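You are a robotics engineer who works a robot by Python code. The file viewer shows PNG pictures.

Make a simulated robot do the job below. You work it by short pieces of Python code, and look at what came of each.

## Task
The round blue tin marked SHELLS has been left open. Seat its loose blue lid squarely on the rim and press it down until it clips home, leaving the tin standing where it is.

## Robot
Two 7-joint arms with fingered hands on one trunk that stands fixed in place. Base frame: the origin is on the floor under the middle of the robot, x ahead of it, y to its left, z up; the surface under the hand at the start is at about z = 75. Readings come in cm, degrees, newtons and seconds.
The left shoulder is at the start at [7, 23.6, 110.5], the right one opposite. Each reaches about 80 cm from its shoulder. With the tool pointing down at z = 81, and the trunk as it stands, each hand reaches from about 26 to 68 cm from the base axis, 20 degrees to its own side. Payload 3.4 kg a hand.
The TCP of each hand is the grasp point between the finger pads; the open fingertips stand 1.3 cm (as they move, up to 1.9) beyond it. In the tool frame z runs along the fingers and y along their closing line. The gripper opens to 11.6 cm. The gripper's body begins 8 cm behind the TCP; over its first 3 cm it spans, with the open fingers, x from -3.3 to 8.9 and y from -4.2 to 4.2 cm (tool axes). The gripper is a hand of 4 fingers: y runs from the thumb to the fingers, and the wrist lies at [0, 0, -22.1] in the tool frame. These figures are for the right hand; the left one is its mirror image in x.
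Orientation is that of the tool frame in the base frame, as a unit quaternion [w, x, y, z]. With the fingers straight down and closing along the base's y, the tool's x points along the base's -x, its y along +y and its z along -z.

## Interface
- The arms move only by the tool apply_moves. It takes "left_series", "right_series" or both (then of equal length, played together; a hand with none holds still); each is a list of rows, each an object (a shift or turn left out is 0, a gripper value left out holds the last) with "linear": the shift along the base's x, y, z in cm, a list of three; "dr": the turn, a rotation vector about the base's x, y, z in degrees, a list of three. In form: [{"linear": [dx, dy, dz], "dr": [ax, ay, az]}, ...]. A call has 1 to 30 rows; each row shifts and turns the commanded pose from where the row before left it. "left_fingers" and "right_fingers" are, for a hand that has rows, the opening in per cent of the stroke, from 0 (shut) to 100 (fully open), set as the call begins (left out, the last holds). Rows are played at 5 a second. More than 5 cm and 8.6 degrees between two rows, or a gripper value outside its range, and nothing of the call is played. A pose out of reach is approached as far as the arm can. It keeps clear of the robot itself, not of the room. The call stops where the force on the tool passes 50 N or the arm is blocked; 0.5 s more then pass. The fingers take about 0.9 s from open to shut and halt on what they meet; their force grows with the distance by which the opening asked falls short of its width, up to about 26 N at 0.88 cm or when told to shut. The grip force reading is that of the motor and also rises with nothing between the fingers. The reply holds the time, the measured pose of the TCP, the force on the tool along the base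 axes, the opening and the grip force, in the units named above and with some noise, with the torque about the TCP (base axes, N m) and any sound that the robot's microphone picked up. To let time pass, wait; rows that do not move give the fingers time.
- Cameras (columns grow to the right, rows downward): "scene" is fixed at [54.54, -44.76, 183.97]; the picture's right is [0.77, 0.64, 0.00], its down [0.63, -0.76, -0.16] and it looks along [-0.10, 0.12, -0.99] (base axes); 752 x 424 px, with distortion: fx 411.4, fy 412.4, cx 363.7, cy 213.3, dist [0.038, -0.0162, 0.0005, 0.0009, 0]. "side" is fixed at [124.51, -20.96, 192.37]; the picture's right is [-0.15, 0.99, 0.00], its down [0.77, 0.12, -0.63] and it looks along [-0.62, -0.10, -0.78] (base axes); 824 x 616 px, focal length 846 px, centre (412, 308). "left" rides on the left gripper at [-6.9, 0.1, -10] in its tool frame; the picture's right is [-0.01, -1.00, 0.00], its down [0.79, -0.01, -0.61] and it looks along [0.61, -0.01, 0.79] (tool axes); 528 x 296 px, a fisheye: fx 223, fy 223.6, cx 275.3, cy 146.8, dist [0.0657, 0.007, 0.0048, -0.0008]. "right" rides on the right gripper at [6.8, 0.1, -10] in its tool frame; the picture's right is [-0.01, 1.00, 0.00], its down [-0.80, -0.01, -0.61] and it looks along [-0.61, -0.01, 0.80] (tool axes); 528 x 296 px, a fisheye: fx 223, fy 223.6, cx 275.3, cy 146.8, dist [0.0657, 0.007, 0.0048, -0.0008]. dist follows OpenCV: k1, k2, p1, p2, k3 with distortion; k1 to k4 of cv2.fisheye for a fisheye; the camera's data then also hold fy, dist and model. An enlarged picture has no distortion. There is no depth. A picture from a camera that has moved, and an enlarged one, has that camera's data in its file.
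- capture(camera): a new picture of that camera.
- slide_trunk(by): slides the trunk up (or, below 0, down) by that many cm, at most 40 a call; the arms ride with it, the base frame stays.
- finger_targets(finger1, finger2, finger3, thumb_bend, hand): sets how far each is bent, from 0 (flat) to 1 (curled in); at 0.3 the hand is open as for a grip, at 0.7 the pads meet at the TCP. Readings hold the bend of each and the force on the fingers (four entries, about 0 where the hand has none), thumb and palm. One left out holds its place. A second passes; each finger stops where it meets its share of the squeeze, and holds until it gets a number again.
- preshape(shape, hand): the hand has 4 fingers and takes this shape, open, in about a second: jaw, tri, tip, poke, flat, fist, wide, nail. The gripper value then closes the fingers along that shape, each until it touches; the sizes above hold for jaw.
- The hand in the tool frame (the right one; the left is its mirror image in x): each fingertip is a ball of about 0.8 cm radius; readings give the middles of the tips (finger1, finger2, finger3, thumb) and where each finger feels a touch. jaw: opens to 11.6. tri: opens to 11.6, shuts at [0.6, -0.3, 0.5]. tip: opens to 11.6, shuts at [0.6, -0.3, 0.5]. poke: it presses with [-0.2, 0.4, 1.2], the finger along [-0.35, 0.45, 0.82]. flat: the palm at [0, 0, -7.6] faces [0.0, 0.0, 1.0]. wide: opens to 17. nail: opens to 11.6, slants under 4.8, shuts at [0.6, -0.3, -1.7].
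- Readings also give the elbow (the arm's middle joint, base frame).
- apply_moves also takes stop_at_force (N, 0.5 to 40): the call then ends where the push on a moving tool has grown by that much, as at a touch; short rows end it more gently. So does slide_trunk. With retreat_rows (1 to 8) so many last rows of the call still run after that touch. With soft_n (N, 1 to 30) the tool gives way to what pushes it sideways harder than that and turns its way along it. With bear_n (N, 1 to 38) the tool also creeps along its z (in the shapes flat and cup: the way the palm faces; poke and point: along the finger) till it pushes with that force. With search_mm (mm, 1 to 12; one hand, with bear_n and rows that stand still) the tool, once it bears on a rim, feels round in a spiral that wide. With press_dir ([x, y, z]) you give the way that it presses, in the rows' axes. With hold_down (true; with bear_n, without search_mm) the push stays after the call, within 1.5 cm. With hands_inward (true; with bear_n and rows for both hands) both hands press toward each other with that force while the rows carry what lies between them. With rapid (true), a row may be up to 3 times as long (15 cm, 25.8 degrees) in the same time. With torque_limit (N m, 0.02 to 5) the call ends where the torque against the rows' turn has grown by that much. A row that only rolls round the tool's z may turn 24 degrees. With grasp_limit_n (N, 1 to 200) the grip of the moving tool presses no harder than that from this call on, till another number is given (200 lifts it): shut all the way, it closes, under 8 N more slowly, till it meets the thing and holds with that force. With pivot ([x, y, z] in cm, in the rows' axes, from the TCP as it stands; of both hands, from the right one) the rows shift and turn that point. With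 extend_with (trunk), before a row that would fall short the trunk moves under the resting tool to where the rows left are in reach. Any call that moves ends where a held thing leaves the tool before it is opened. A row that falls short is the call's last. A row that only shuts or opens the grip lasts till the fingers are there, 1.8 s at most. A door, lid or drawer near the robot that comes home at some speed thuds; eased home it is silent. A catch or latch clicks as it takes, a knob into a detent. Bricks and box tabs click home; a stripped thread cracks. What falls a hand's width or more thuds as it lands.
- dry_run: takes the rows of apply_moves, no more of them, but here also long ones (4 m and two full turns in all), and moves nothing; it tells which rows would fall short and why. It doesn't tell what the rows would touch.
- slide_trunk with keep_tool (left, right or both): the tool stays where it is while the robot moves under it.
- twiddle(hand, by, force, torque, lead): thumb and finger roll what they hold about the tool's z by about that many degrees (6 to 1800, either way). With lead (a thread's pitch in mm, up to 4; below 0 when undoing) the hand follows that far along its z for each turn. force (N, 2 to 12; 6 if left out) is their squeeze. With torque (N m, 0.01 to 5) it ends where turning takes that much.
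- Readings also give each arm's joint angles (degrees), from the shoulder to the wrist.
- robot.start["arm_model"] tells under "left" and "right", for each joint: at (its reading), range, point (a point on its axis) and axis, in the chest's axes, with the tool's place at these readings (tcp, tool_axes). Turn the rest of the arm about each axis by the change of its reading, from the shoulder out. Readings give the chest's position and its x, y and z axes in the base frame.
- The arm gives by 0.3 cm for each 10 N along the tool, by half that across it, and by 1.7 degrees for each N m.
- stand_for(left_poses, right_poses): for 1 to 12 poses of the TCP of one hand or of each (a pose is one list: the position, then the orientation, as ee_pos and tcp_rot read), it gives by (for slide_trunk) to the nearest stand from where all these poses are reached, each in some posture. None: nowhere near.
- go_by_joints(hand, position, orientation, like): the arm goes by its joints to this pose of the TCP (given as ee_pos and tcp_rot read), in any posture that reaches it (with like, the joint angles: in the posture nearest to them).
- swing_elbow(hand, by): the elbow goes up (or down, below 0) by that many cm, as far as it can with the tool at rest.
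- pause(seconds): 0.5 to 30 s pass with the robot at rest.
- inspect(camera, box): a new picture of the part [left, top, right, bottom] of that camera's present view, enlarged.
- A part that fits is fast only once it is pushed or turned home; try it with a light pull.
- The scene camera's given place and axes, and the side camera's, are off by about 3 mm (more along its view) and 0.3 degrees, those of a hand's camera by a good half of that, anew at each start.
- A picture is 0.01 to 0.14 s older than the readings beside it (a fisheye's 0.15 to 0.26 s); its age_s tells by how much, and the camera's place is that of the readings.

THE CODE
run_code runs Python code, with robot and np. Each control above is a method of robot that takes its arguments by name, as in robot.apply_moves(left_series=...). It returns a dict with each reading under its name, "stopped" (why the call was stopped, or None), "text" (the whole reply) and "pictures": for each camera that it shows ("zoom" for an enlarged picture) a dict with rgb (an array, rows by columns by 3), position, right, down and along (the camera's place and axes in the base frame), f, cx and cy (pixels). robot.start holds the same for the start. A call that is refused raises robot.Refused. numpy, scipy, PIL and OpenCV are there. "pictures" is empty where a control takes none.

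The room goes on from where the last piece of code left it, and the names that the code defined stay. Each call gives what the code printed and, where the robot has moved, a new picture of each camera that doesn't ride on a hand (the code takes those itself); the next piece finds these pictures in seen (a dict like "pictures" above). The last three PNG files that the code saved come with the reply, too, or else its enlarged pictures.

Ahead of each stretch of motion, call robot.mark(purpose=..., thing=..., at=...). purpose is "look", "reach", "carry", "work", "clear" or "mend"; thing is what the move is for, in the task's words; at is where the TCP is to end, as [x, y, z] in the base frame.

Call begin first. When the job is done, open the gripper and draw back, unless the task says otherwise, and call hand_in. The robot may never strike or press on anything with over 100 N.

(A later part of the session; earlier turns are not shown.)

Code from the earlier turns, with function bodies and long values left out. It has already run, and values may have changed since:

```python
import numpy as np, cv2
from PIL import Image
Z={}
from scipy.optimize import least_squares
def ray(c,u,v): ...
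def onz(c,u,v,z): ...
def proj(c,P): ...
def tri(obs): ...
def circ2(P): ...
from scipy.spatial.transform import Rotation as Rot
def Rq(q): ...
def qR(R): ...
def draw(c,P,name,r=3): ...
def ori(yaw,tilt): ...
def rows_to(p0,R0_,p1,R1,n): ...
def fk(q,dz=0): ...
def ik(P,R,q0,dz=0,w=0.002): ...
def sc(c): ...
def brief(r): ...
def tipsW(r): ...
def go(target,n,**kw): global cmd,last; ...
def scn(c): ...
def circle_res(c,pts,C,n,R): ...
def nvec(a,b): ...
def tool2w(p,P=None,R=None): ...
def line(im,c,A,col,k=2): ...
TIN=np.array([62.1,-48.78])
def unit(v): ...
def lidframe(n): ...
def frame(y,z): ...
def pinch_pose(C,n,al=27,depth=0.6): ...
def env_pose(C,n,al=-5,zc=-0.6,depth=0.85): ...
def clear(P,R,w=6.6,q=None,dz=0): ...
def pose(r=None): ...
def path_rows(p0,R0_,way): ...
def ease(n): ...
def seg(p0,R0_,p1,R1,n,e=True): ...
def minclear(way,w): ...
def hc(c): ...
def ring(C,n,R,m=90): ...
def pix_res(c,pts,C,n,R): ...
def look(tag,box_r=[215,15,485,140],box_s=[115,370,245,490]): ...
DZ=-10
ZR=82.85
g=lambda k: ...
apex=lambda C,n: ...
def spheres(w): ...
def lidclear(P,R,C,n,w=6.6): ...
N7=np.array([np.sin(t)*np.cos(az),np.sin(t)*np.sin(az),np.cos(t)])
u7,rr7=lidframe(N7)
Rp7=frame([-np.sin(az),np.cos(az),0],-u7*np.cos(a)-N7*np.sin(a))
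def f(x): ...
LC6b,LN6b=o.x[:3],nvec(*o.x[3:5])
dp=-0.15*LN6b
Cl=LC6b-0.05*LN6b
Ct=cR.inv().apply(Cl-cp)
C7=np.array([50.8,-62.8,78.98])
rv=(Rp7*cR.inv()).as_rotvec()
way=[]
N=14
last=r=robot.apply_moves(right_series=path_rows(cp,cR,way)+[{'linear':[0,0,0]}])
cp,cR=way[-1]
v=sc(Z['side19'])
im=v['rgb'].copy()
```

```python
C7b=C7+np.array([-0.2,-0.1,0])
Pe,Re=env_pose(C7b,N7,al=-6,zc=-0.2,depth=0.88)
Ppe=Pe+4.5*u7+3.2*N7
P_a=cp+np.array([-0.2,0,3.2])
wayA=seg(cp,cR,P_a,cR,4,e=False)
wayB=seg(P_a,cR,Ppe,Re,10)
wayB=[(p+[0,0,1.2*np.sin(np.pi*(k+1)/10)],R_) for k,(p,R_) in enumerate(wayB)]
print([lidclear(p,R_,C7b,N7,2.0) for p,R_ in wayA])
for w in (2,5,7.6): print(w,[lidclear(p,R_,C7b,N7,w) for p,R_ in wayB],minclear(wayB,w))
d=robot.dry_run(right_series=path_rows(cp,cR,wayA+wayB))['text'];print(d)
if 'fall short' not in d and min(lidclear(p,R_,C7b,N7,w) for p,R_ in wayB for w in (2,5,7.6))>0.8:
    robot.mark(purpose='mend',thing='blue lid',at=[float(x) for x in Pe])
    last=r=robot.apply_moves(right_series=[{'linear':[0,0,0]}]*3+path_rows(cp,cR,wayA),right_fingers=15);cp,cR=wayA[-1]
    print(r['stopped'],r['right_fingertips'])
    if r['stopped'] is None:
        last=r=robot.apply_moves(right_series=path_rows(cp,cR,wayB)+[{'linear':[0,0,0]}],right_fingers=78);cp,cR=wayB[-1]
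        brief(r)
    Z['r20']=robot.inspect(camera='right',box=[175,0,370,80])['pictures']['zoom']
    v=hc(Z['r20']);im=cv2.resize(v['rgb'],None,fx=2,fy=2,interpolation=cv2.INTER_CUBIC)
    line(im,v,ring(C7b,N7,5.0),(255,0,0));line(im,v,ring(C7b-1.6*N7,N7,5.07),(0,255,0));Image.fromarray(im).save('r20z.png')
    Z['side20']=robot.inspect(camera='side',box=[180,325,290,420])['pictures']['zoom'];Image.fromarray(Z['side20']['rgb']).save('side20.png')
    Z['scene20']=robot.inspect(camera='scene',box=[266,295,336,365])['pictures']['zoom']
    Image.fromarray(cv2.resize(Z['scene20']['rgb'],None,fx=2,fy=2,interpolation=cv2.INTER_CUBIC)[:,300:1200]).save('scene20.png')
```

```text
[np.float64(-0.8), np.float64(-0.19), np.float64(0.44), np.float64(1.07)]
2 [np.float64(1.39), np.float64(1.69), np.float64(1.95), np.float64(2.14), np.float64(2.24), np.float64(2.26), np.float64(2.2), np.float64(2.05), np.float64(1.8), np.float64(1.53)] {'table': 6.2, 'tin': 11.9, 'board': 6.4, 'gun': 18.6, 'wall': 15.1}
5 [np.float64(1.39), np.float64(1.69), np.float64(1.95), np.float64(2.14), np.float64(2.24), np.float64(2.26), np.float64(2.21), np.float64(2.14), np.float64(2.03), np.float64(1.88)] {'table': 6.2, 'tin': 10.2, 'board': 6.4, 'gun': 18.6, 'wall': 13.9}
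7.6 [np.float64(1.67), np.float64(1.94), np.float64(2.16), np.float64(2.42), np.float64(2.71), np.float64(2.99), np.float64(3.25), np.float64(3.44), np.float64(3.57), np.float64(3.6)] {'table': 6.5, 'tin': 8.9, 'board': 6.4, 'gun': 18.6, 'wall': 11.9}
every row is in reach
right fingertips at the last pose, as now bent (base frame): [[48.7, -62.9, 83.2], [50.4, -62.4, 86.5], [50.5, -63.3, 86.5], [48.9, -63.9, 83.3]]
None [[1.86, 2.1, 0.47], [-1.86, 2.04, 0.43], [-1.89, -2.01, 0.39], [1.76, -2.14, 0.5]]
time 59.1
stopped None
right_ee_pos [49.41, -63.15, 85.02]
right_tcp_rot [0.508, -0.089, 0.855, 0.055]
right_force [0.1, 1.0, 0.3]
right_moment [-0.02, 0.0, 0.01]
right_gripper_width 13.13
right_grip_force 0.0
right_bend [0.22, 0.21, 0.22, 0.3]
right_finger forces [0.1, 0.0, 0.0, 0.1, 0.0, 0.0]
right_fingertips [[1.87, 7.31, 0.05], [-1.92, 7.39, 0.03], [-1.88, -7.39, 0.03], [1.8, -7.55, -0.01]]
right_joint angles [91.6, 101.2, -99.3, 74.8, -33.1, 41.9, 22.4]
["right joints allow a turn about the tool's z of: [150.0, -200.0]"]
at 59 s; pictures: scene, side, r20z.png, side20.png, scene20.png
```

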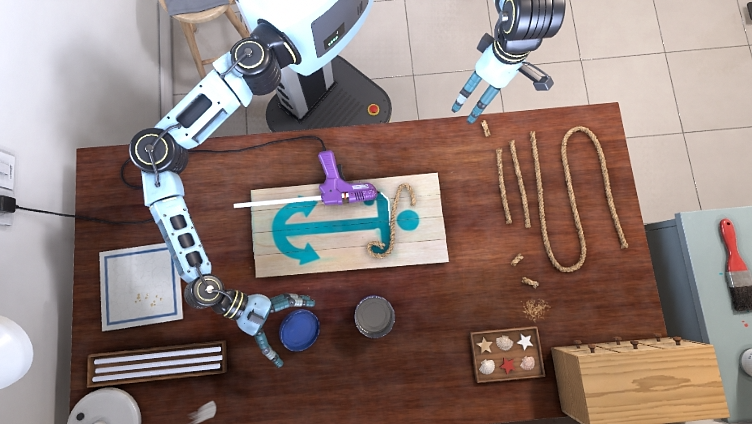

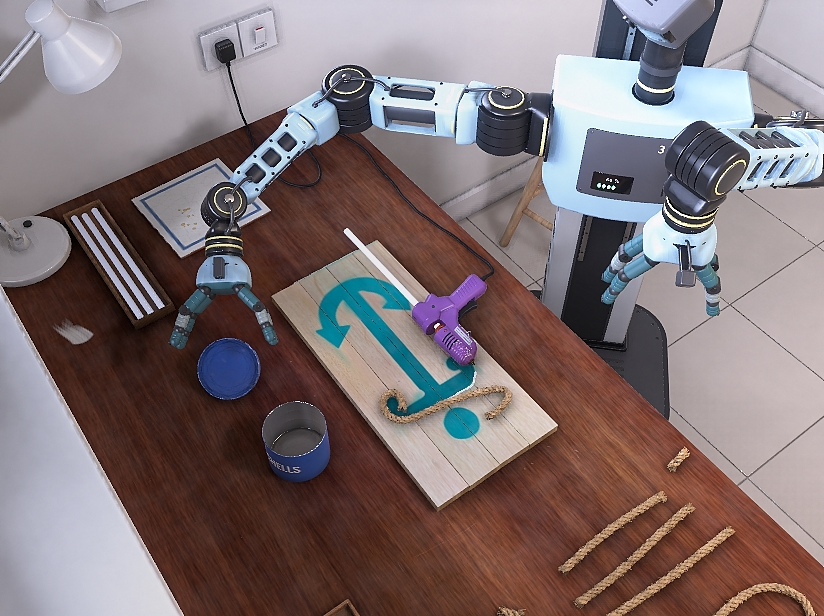

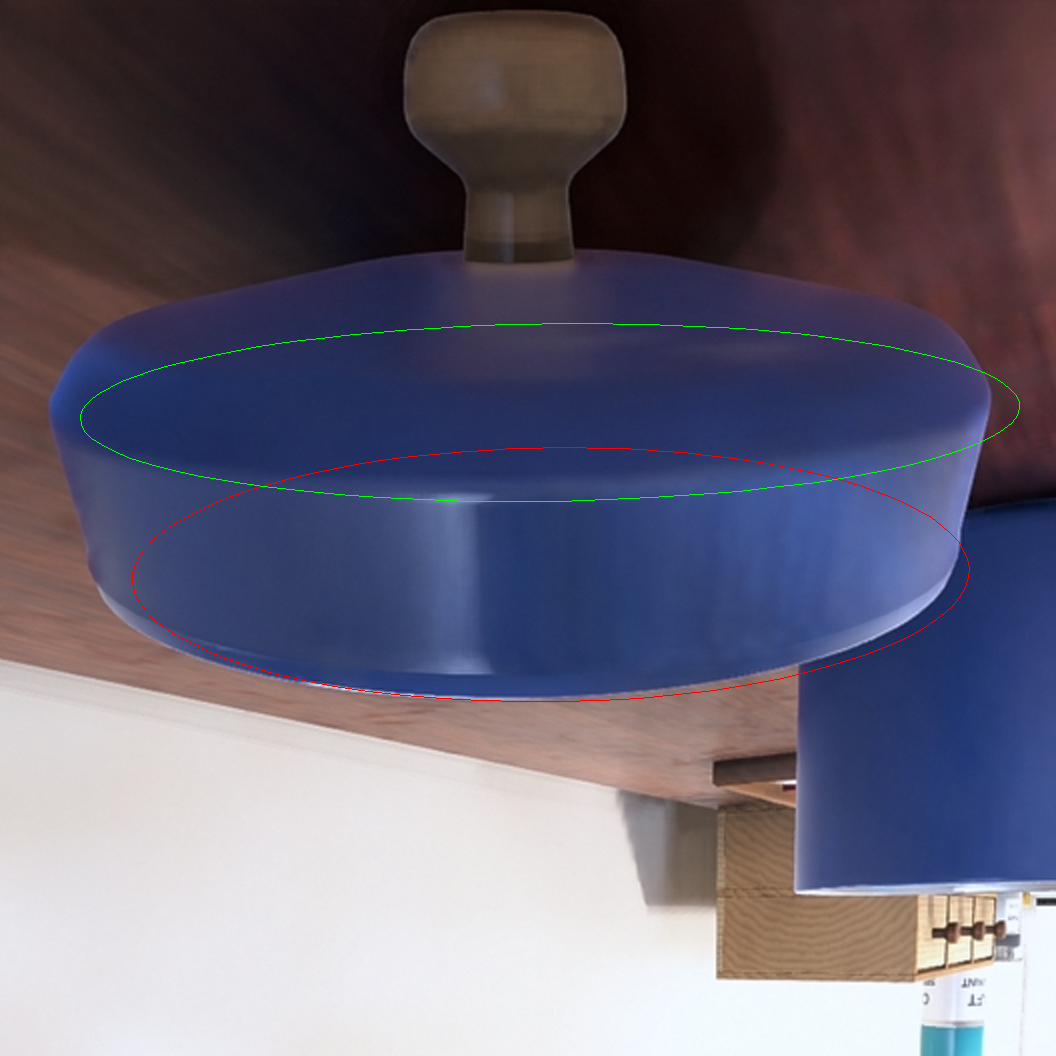

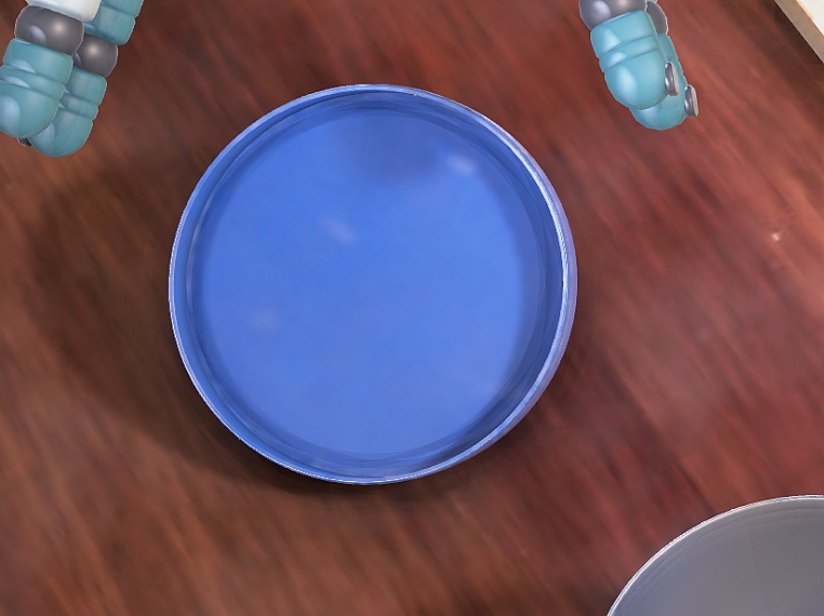

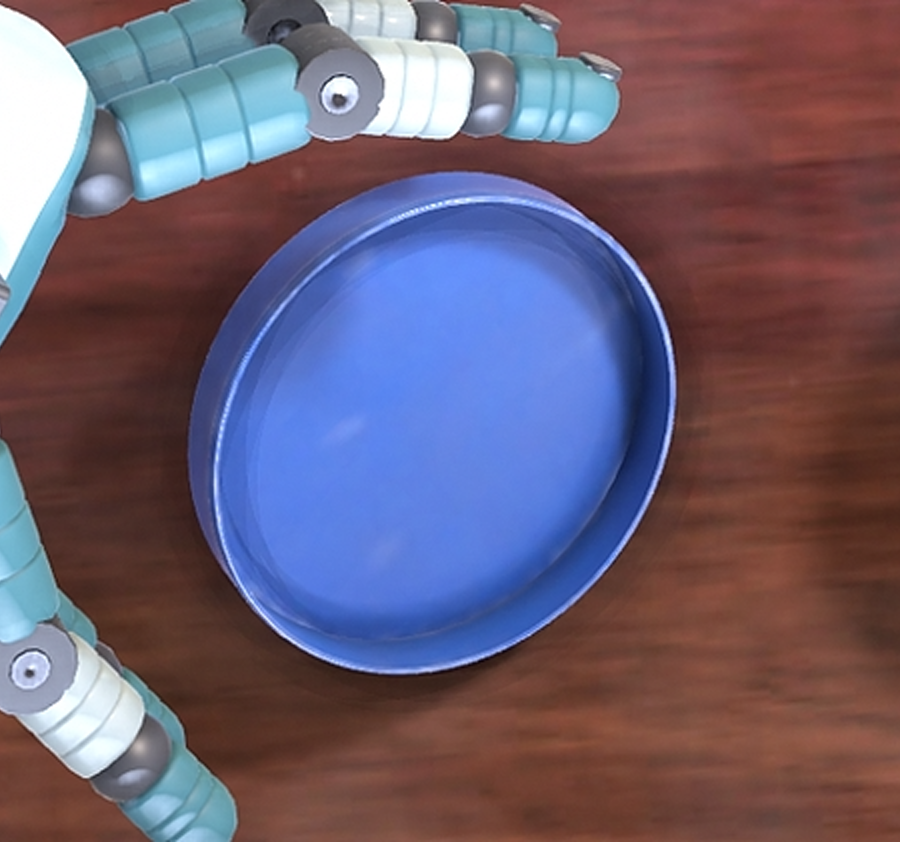

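```python
rh20=np.array([(104,600),(140,630),(200,658),(300,683),(400,694),(500,697),(600,694),(700,683),(800,663),(880,635),(930,607),(950,582)])/2
rc20=(np.array([(216,490),(226,410),(262,330),(325,262),(405,214),(485,199),(565,210),(628,254),(663,315),(675,392),(661,472),(620,548),(555,616),(480,659),(400,673),(320,656),(260,612),(227,552)])+[300,0])/2
rs20=[(168,280),(178,225),(210,167),(260,119),(315,92),(372,84),(432,95),(500,132),(548,190),(569,270),(562,338),(532,398),(488,443),(430,475),(368,484),(300,472),(240,435),(196,382),(174,330)]
def f(x):
    n=nvec(*x[3:5])
    return np.r_[0.3*np.array(circle_res(sc(Z['side20']),rs20,x[:3],n,5.02)),0.3*np.array(circle_res(scn(Z['scene20']),rc20,x[:3],n,4.99)),pix_res(hc(Z['r20']),rh20,x[:3],n,5.0)]
o=least_squares(f,np.r_[C7b,N7[:2]/N7[2]],diff_step=1e-4)
LC8,LN8=o.x[:3],nvec(*o.x[3:5]);print(LC8,LN8,np.degrees(np.arccos(LN8[2])),np.degrees(np.arctan2(LN8[1],LN8[0])),o.fun.round(2))
Pe,Re=env_pose(LC8,LN8,al=-6,zc=-0.1,depth=0.92)
Pe=Pe+Re.apply([0,-0.05,0])
way=seg(cp,cR,Pe,Re,7)
print(Pe,minclear(way,7.4),[lidclear(p,R_,LC8,LN8,7.4) for p,R_ in way])
if np.linalg.norm(LC8-C7b)<1:
    robot.mark(purpose='mend',thing='blue lid',at=[float(x) for x in Pe])
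    last=r=robot.apply_moves(right_series=path_rows(cp,cR,way)+[{'linear':[0,0,0]}],stop_at_force=4,grasp_limit_n=7);cp,cR=Pe,Re
    brief(r)
    P_,R_=pose();print('lid in tool',R_.inv().apply(LC8-0.88*LN8-P_),R_.inv().apply(LN8))
    Z['r21']=robot.inspect(camera='right',box=[110,20,450,190])['pictures']['zoom']
    v=hc(Z['r21']);im=cv2.resize(v['rgb'],None,fx=2,fy=2,interpolation=cv2.INTER_CUBIC)
    line(im,v,ring(LC8,LN8,5.0),(255,0,0));line(im,v,ring(LC8-1.6*LN8,LN8,5.07),(0,255,0));Image.fromarray(im).save('r21z.png')
    Z['side21']=robot.inspect(camera='side',box=[170,315,290,415])['pictures']['zoom'];Image.fromarray(Z['side21']['rgb']).save('side21.png')
```

```text
[ 50.55 -63.17  78.97] [0.55 0.12 0.83] 34.220769665893854 12.394493830719053 [ 0.   -0.   -0.02 -0.02 -0.01 -0.01 -0.03 -0.02 -0.01 -0.    0.01  0.01
  0.01  0.03  0.02  0.01 -0.01 -0.02 -0.   -0.02 -0.02 -0.01 -0.01 -0.
 -0.01  0.02  0.02  0.01  0.01  0.   -0.02 -0.02 -0.01 -0.01 -0.02 -0.01
 -0.02  0.09  0.02  0.01  0.01  0.01  0.02  0.01  0.01  0.    0.    0.03
  0.04]
[ 51.01 -63.11  79.84] {'table': 1.3, 'tin': 8.1, 'board': 4.6, 'gun': 16.9, 'wall': 16.3} [np.float64(2.88), np.float64(2.44), np.float64(2.0), np.float64(1.6), np.float64(1.36), np.float64(1.11), np.float64(0.93)]
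time 61.9
stopped None
right_ee_pos [51.18, -63.14, 79.82]
right_tcp_rot [0.51, -0.094, 0.853, 0.056]
right_force [-0.1, -0.4, -0.4]
right_moment [0.0, 0.02, -0.03]
right_gripper_width 13.13
right_grip_force 0.0
right_bend [0.22, 0.21, 0.22, 0.3]
right_finger forces [0.0, 0.0, 0.0, 0.1, 0.0, 0.0]
right_fingertips [[1.87, 7.31, 0.05], [-1.92, 7.39, 0.03], [-1.88, -7.39, 0.03], [1.8, -7.55, -0.01]]
right_joint angles [90.2, 94.6, -109.1, 67.8, -16.2, 38.6, 7.0]
["right joints allow a turn about the tool's z of: [160.0, -180.0]"]
lid in tool [ 1.92  0.11 -0.24] [-0.99 -0.    0.1 ]
at 62 s; pictures: scene, side, r21z.png, side21.png
```

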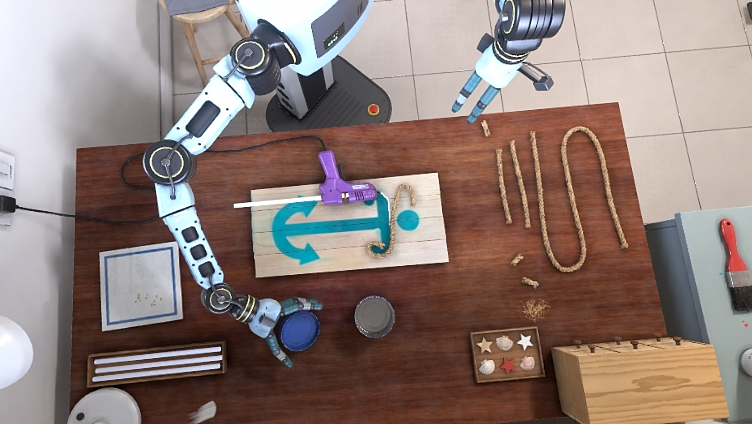

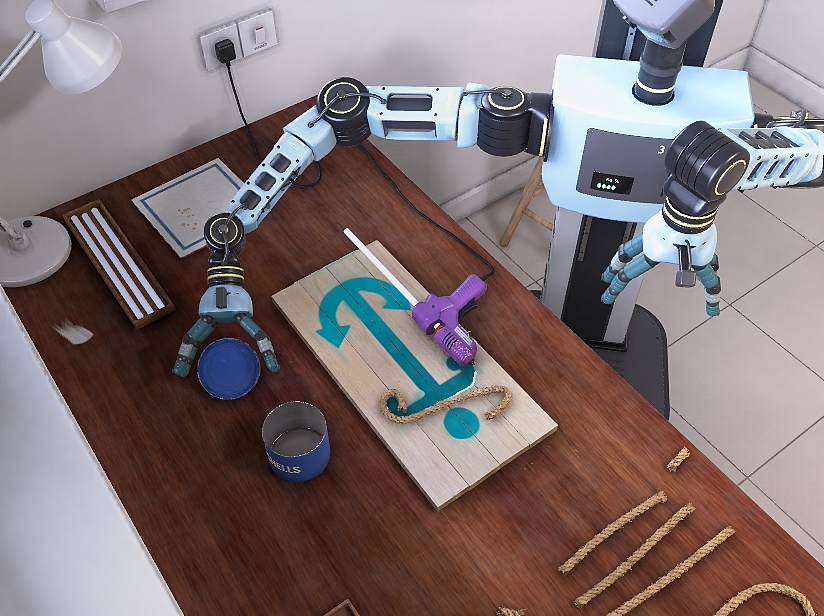

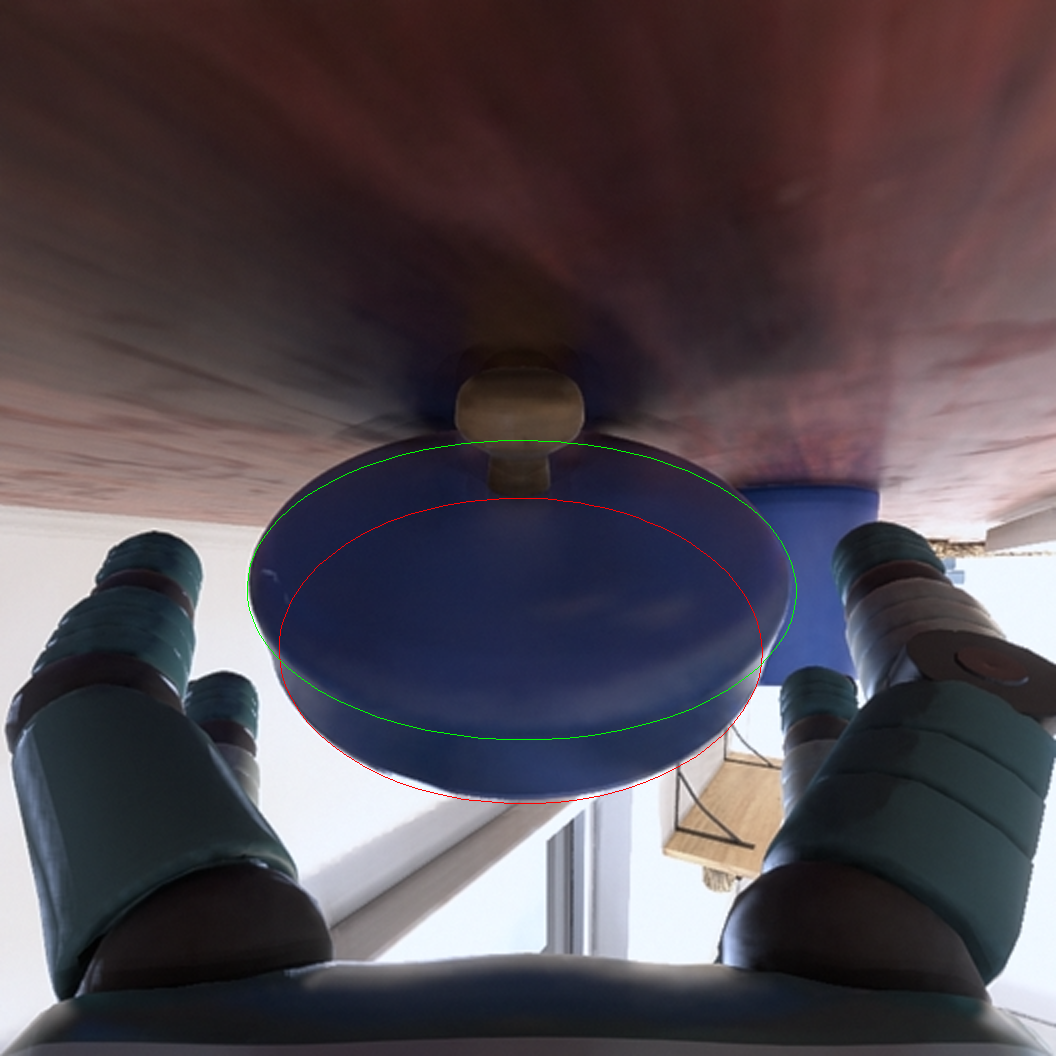

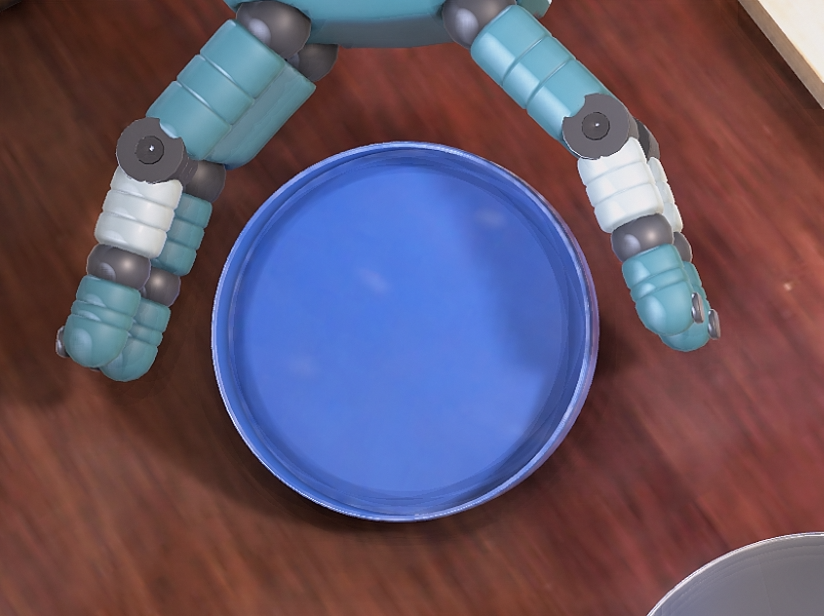

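```python
last=r=robot.apply_moves(right_series=[{'linear':[0,0,0]}]*4,right_fingers=65,grasp_limit_n=7)
print(r['stopped'],r['right_gripper_width'],r['right_finger forces'],r['right_fingertips'])
Z['r22']=robot.inspect(camera='right',box=[110,20,450,190])['pictures']['zoom']
v=hc(Z['r22']);im=cv2.resize(v['rgb'],None,fx=2,fy=2,interpolation=cv2.INTER_CUBIC);Image.fromarray(im).save('r22z.png')
Z['side22']=robot.inspect(camera='side',box=[170,315,290,415])['pictures']['zoom'];Image.fromarray(Z['side22']['rgb']).save('side22.png')
```

```text
None 11.02 [0.1, 0.0, 0.0, 0.0, 0.1, 0.1] [[1.92, 6.38, 0.52], [-1.94, 6.29, 0.55], [-1.94, -6.34, 0.35], [1.8, -6.38, 0.46]]
at 64 s; pictures: scene, side, r22z.png, side22.png
```

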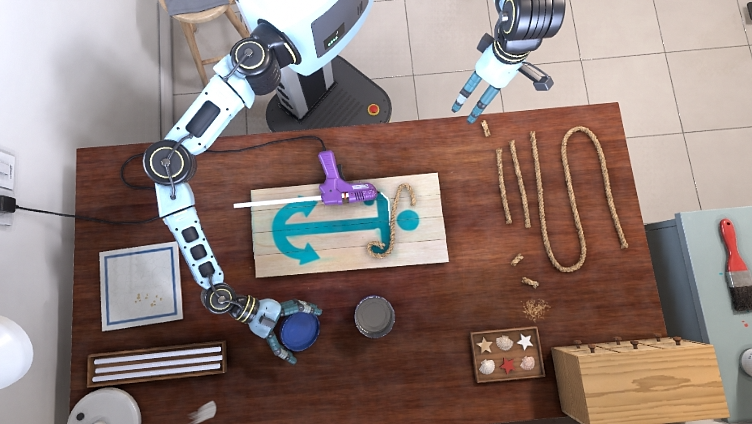

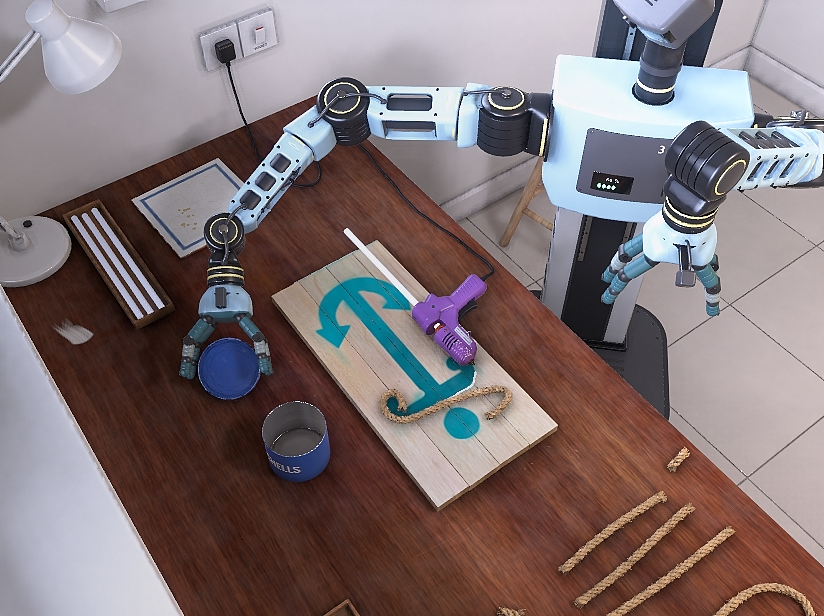

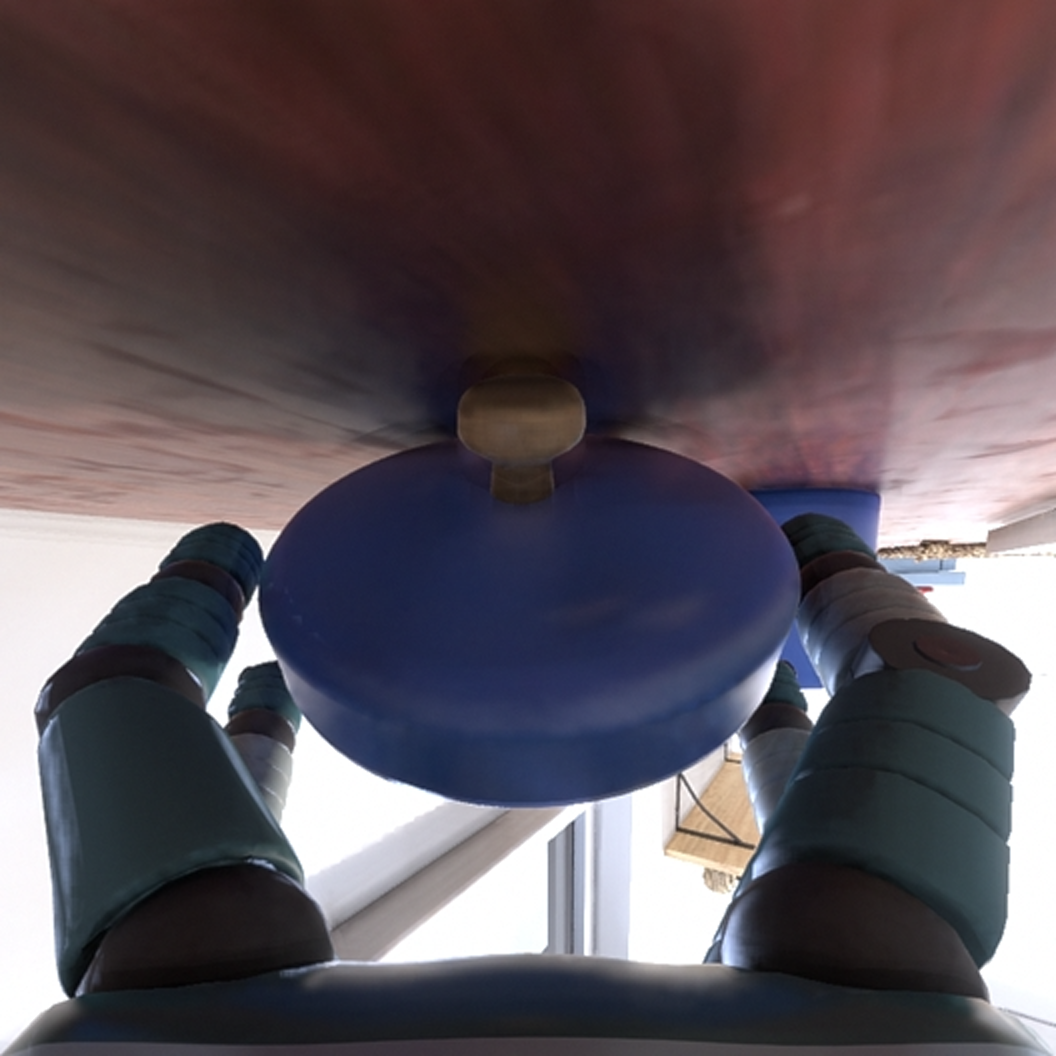

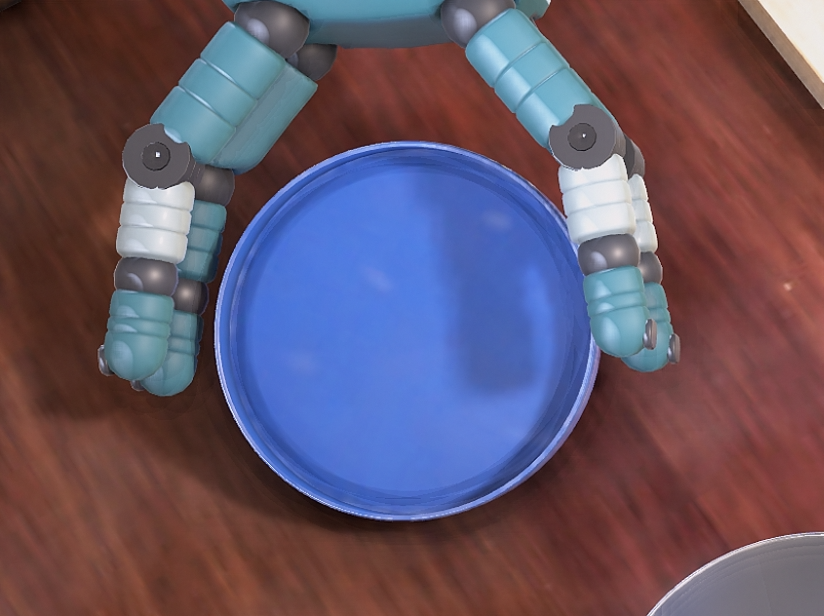

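```python
last=r=robot.apply_moves(right_series=[{'linear':[0,0,0]}]*6,right_fingers=54,grasp_limit_n=7.5)
brief(r)
Z['r23']=robot.inspect(camera='right',box=[110,20,450,190])['pictures']['zoom']
v=hc(Z['r23']);im=cv2.resize(v['rgb'],None,fx=2,fy=2,interpolation=cv2.INTER_CUBIC);Image.fromarray(im).save('r23z.png')
Z['side23']=robot.inspect(camera='side',box=[170,315,290,415])['pictures']['zoom'];Image.fromarray(Z['side23']['rgb']).save('side23.png')
```

```text
time 66.2
stopped None
right_ee_pos [51.22, -63.16, 79.84]
right_tcp_rot [0.51, -0.093, 0.853, 0.056]
right_force [1.1, -0.5, 0.1]
right_moment [-0.01, -0.04, 0.03]
right_gripper_width 9.43
right_grip_force 4.5
right_bend [0.36, 0.44, 0.45, 0.37]
right_finger forces [5.5, 0.0, 0.0, 0.1, 5.7, 0.0]
right_fingertips [[1.93, 5.71, 0.47], [-1.86, 4.5, 0.69], [-1.85, -4.51, 0.69], [1.76, -5.62, 0.47]]
right_joint angles [90.2, 94.6, -109.1, 67.8, -16.2, 38.5, 7.2]
["right joints allow a turn about the tool's z of: [160.0, -180.0]"]
at 66 s; pictures: scene, side, r23z.png, side23.png
```

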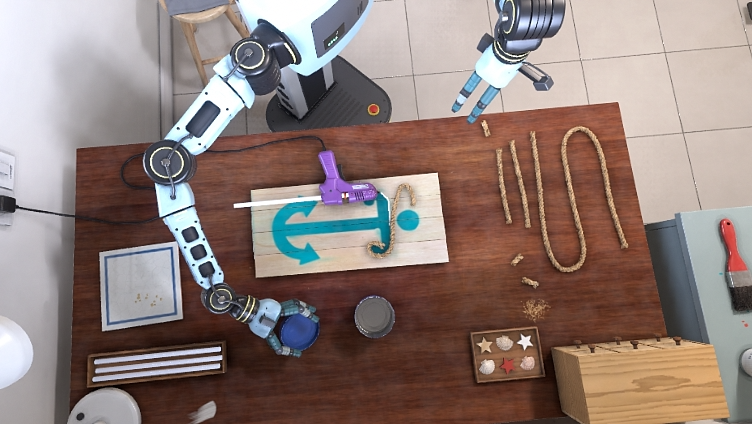

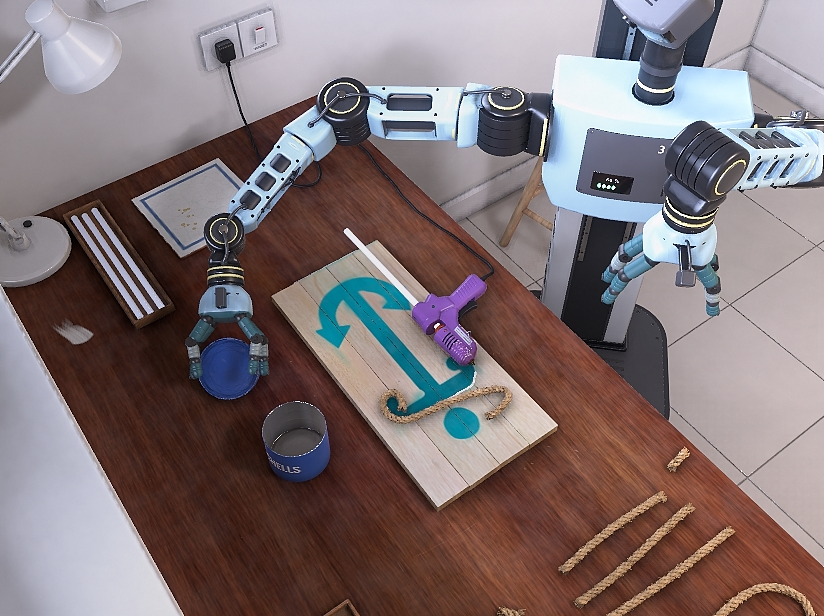

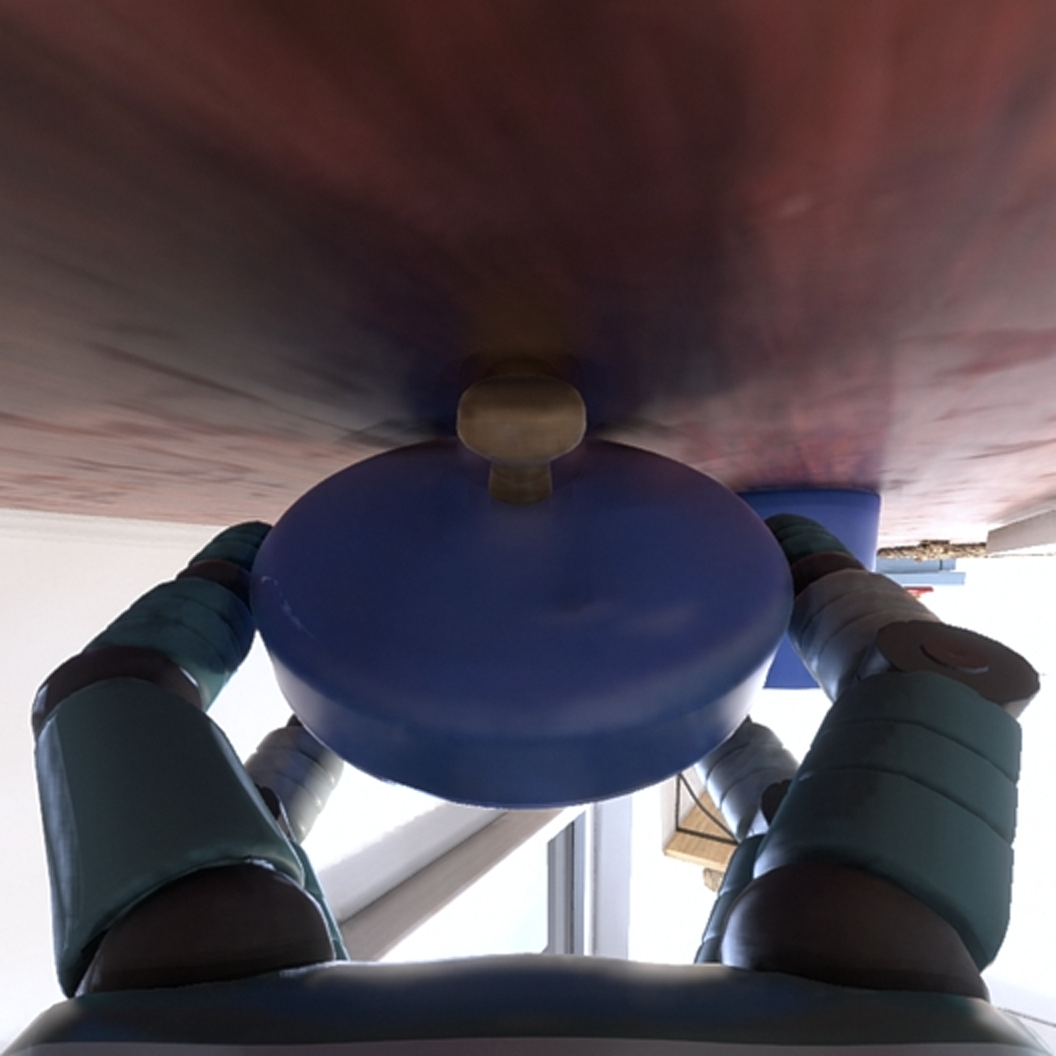

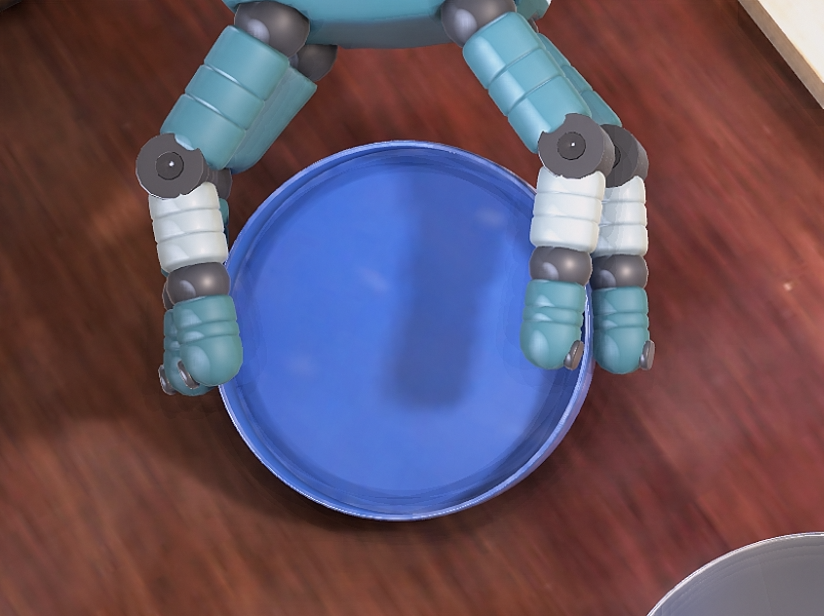

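```python
last=r=robot.finger_targets(finger2=0.18,finger3=0.18,hand='right');brief(r)
last=r=robot.pause(seconds=1.0);brief(r)
Z['r24']=robot.inspect(camera='right',box=[110,20,450,190])['pictures']['zoom']
Z['side24']=robot.inspect(camera='side',box=[170,315,290,415])['pictures']['zoom']
g=lambda k:cv2.cvtColor(Z[k]['rgb'],cv2.COLOR_RGB2GRAY)
Image.fromarray(np.dstack([g('side23'),g('side24'),g('side24')])).save('diff24.png')
Image.fromarray(cv2.resize(np.dstack([g('r23'),g('r24'),g('r24')]),None,fx=2,fy=2,interpolation=cv2.INTER_CUBIC)).save('diff24r.png')
```

```text
time 67.2
stopped None
right_ee_pos [51.21, -63.17, 79.84]
right_tcp_rot [0.51, -0.093, 0.853, 0.056]
right_force [-0.3, 0.6, 0.1]
right_moment [0.01, 0.04, 0.01]
right_gripper_width 9.89
right_grip_force 4.4
right_bend [0.36, 0.33, 0.34, 0.36]
right_finger forces [4.7, 0.0, 0.0, 0.0, 4.4, 0.1]
right_fingertips [[1.93, 5.71, 0.47], [-1.92, 6.09, 0.42], [-1.87, -6.02, 0.42], [1.79, -5.69, 0.58]]
right_joint angles [90.2, 94.6, -109.1, 67.8, -16.2, 38.5, 7.2]
[]
time 68.2
stopped None
right_ee_pos [51.21, -63.17, 79.84]
right_tcp_rot [0.51, -0.093, 0.853, 0.056]
right_force [0.4, -0.5, -0.4]
right_moment [-0.02, 0.06, 0.02]
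right_gripper_width 9.89
right_grip_force 4.1
right_bend [0.36, 0.33, 0.34, 0.36]
right_finger forces [4.5, 0.0, 0.1, 0.0, 4.6, 0.1]
right_fingertips [[1.93, 5.71, 0.47], [-1.85, 6.23, 0.32], [-1.98, -6.09, 0.31], [1.79, -5.69, 0.58]]
right_joint angles [90.2, 94.6, -109.1, 67.8, -16.2, 38.5, 7.2]
[]
at 68 s; pictures: scene, side, diff24.png, diff24r.png
```

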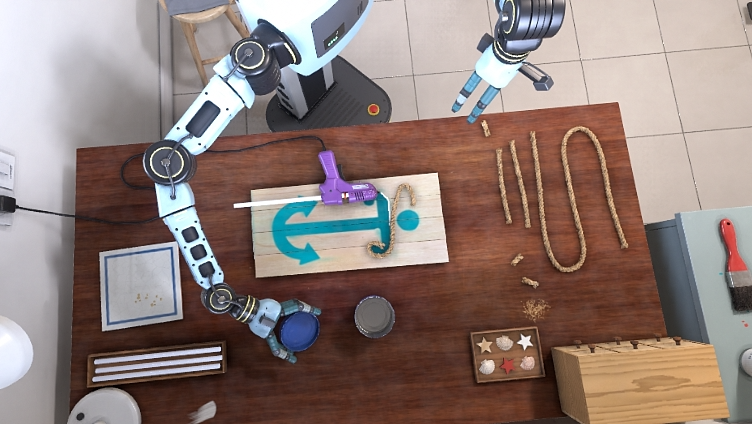

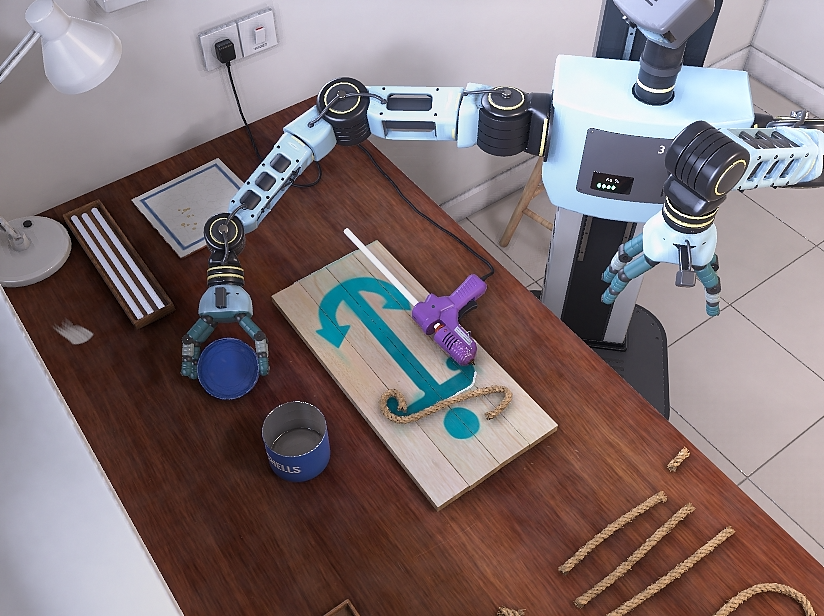

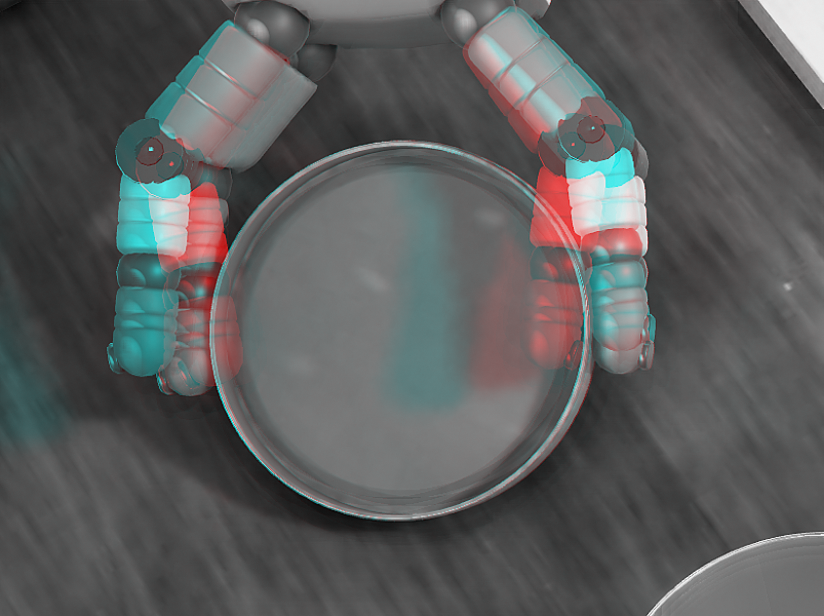

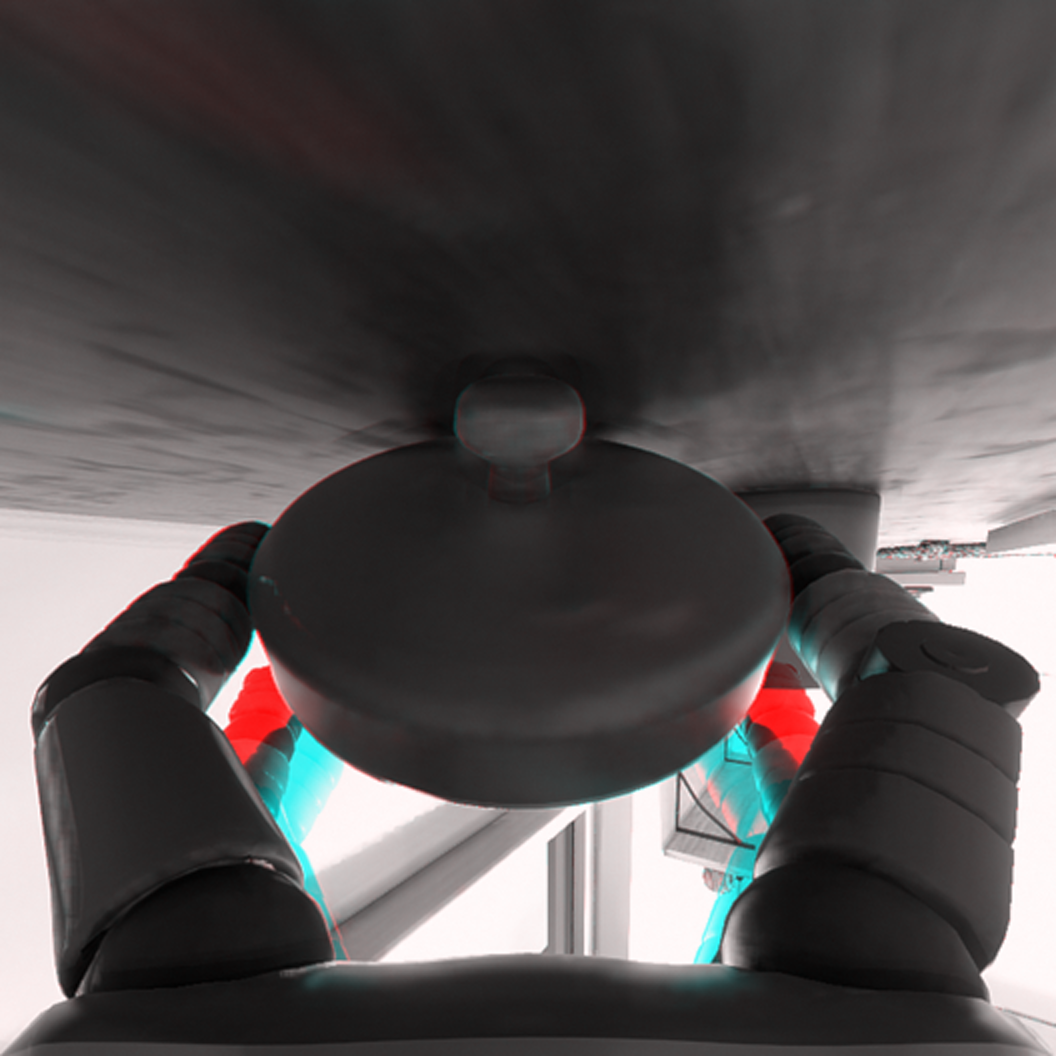

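```python
last=r=robot.finger_targets(finger2=0.1,finger3=0.1,hand='right');brief(r)
P_,R_=pose()
Ct=np.array([1.9,0.0,-0.25])      # middle of the skirt in the tool
nt=R_.inv().apply(LN8);print(nt,R_.inv().apply(LC8-0.88*LN8-P_))
def tin_ori(azw,pitch):
    z=np.array([-np.cos(np.radians(azw))*np.cos(np.radians(pitch)),-np.sin(np.radians(azw))*np.cos(np.radians(pitch)),-np.sin(np.radians(pitch))])
    return frame(-np.cross([0,0,1.],z),z)
qn=np.array(last['right_joint angles'])
for azw in (185,192,200,208):
    Rt=tin_ori(azw,6);Pt=np.r_[TIN,ZR-1.5+0.88]-Rt.apply(Ct)
    for q0 in ([80,90,-100,70,30,40,150],[60,85,-80,70,40,40,130]):
        q,e=ik(Pt,Rt,np.array(q0,float),DZ);print(azw,Rt.apply(nt),Pt,q,round(e,2),clear(Pt,Rt,7,q,DZ))
```

```text
time 69.2
stopped None
right_ee_pos [51.21, -63.17, 79.84]
right_tcp_rot [0.51, -0.093, 0.853, 0.056]
right_force [0.6, 0.7, -0.2]
right_moment [-0.01, 0.0, 0.01]
right_gripper_width 9.89
right_grip_force 3.7
right_bend [0.36, 0.28, 0.3, 0.36]
right_finger forces [4.5, 0.0, 0.0, 0.0, 4.6, 0.0]
right_fingertips [[1.93, 5.71, 0.47], [-1.87, 6.8, 0.08], [-1.88, -6.65, 0.2], [1.79, -5.69, 0.58]]
right_joint angles [90.2, 94.6, -109.1, 67.8, -16.2, 38.5, 7.2]
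[]
[-0.99 -0.    0.1 ] [ 1.94  0.15 -0.25]
185 [-0.  0. -1.] [ 62.15 -48.78  80.31] [  70.72   80.62 -100.26   85.15   89.24   23.44   89.96] 0.0 {'table': 0.6, 'tin': 0.8, 'board': 0.7, 'gun': 5.0, 'wall': 19.6}
185 [-0.  0. -1.] [ 62.15 -48.78  80.31] [ 52.72  80.61 -79.58  85.15  85.81  20.79  90.26] 0.0 {'table': 0.6, 'tin': 0.8, 'board': 0.7, 'gun': 4.6, 'wall': 19.6}
192 [-0.  0. -1.] [ 62.15 -48.77  80.31] [ 67.72  79.55 -96.7   78.72  60.91  25.96 116.81] 0.0 {'table': 0.6, 'tin': 0.8, 'board': 0.7, 'gun': 5.6, 'wall': 19.2}
192 [-0.  0. -1.] [ 62.15 -48.77  80.31] [ 53.51  79.47 -79.82  78.72  55.15  23.98 119.74] 0.0 {'table': 0.6, 'tin': 0.8, 'board': 0.7, 'gun': 5.1, 'wall': 19.2}
200 [-0. -0. -1.] [ 62.15 -48.76  80.31] [ 70.32  76.59 -99.83  69.44  41.14  35.15 136.4 ] 0.0 {'table': 0.6, 'tin': 0.8, 'board': 1.1, 'gun': 6.4, 'wall': 18.7}
200 [-0. -0. -1.] [ 62.15 -48.76  80.31] [ 59.37  76.71 -85.78  69.44  34.95  33.73 139.59] 0.0 {'table': 0.6, 'tin': 0.8, 'board': 1.1, 'gun': 5.9, 'wall': 18.7}
208 [-0. -0. -1.] [ 62.14 -48.76  80.31] [  71.91   71.55 -102.56   57.36   31.02   47.57  147.1 ] 0.0 {'table': 0.6, 'tin': 0.8, 'board': 2.6, 'gun': 6.9, 'wall': 18.5}
208 [-0. -0. -1.] [ 62.14 -48.76  80.31] [ 63.6   71.84 -90.17  57.35  24.43  46.46 149.97] 0.0 {'table': 0.6, 'tin': 0.8, 'board': 2.6, 'gun': 6.3, 'wall': 18.5}
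at 69 s; pictures: scene, side
```

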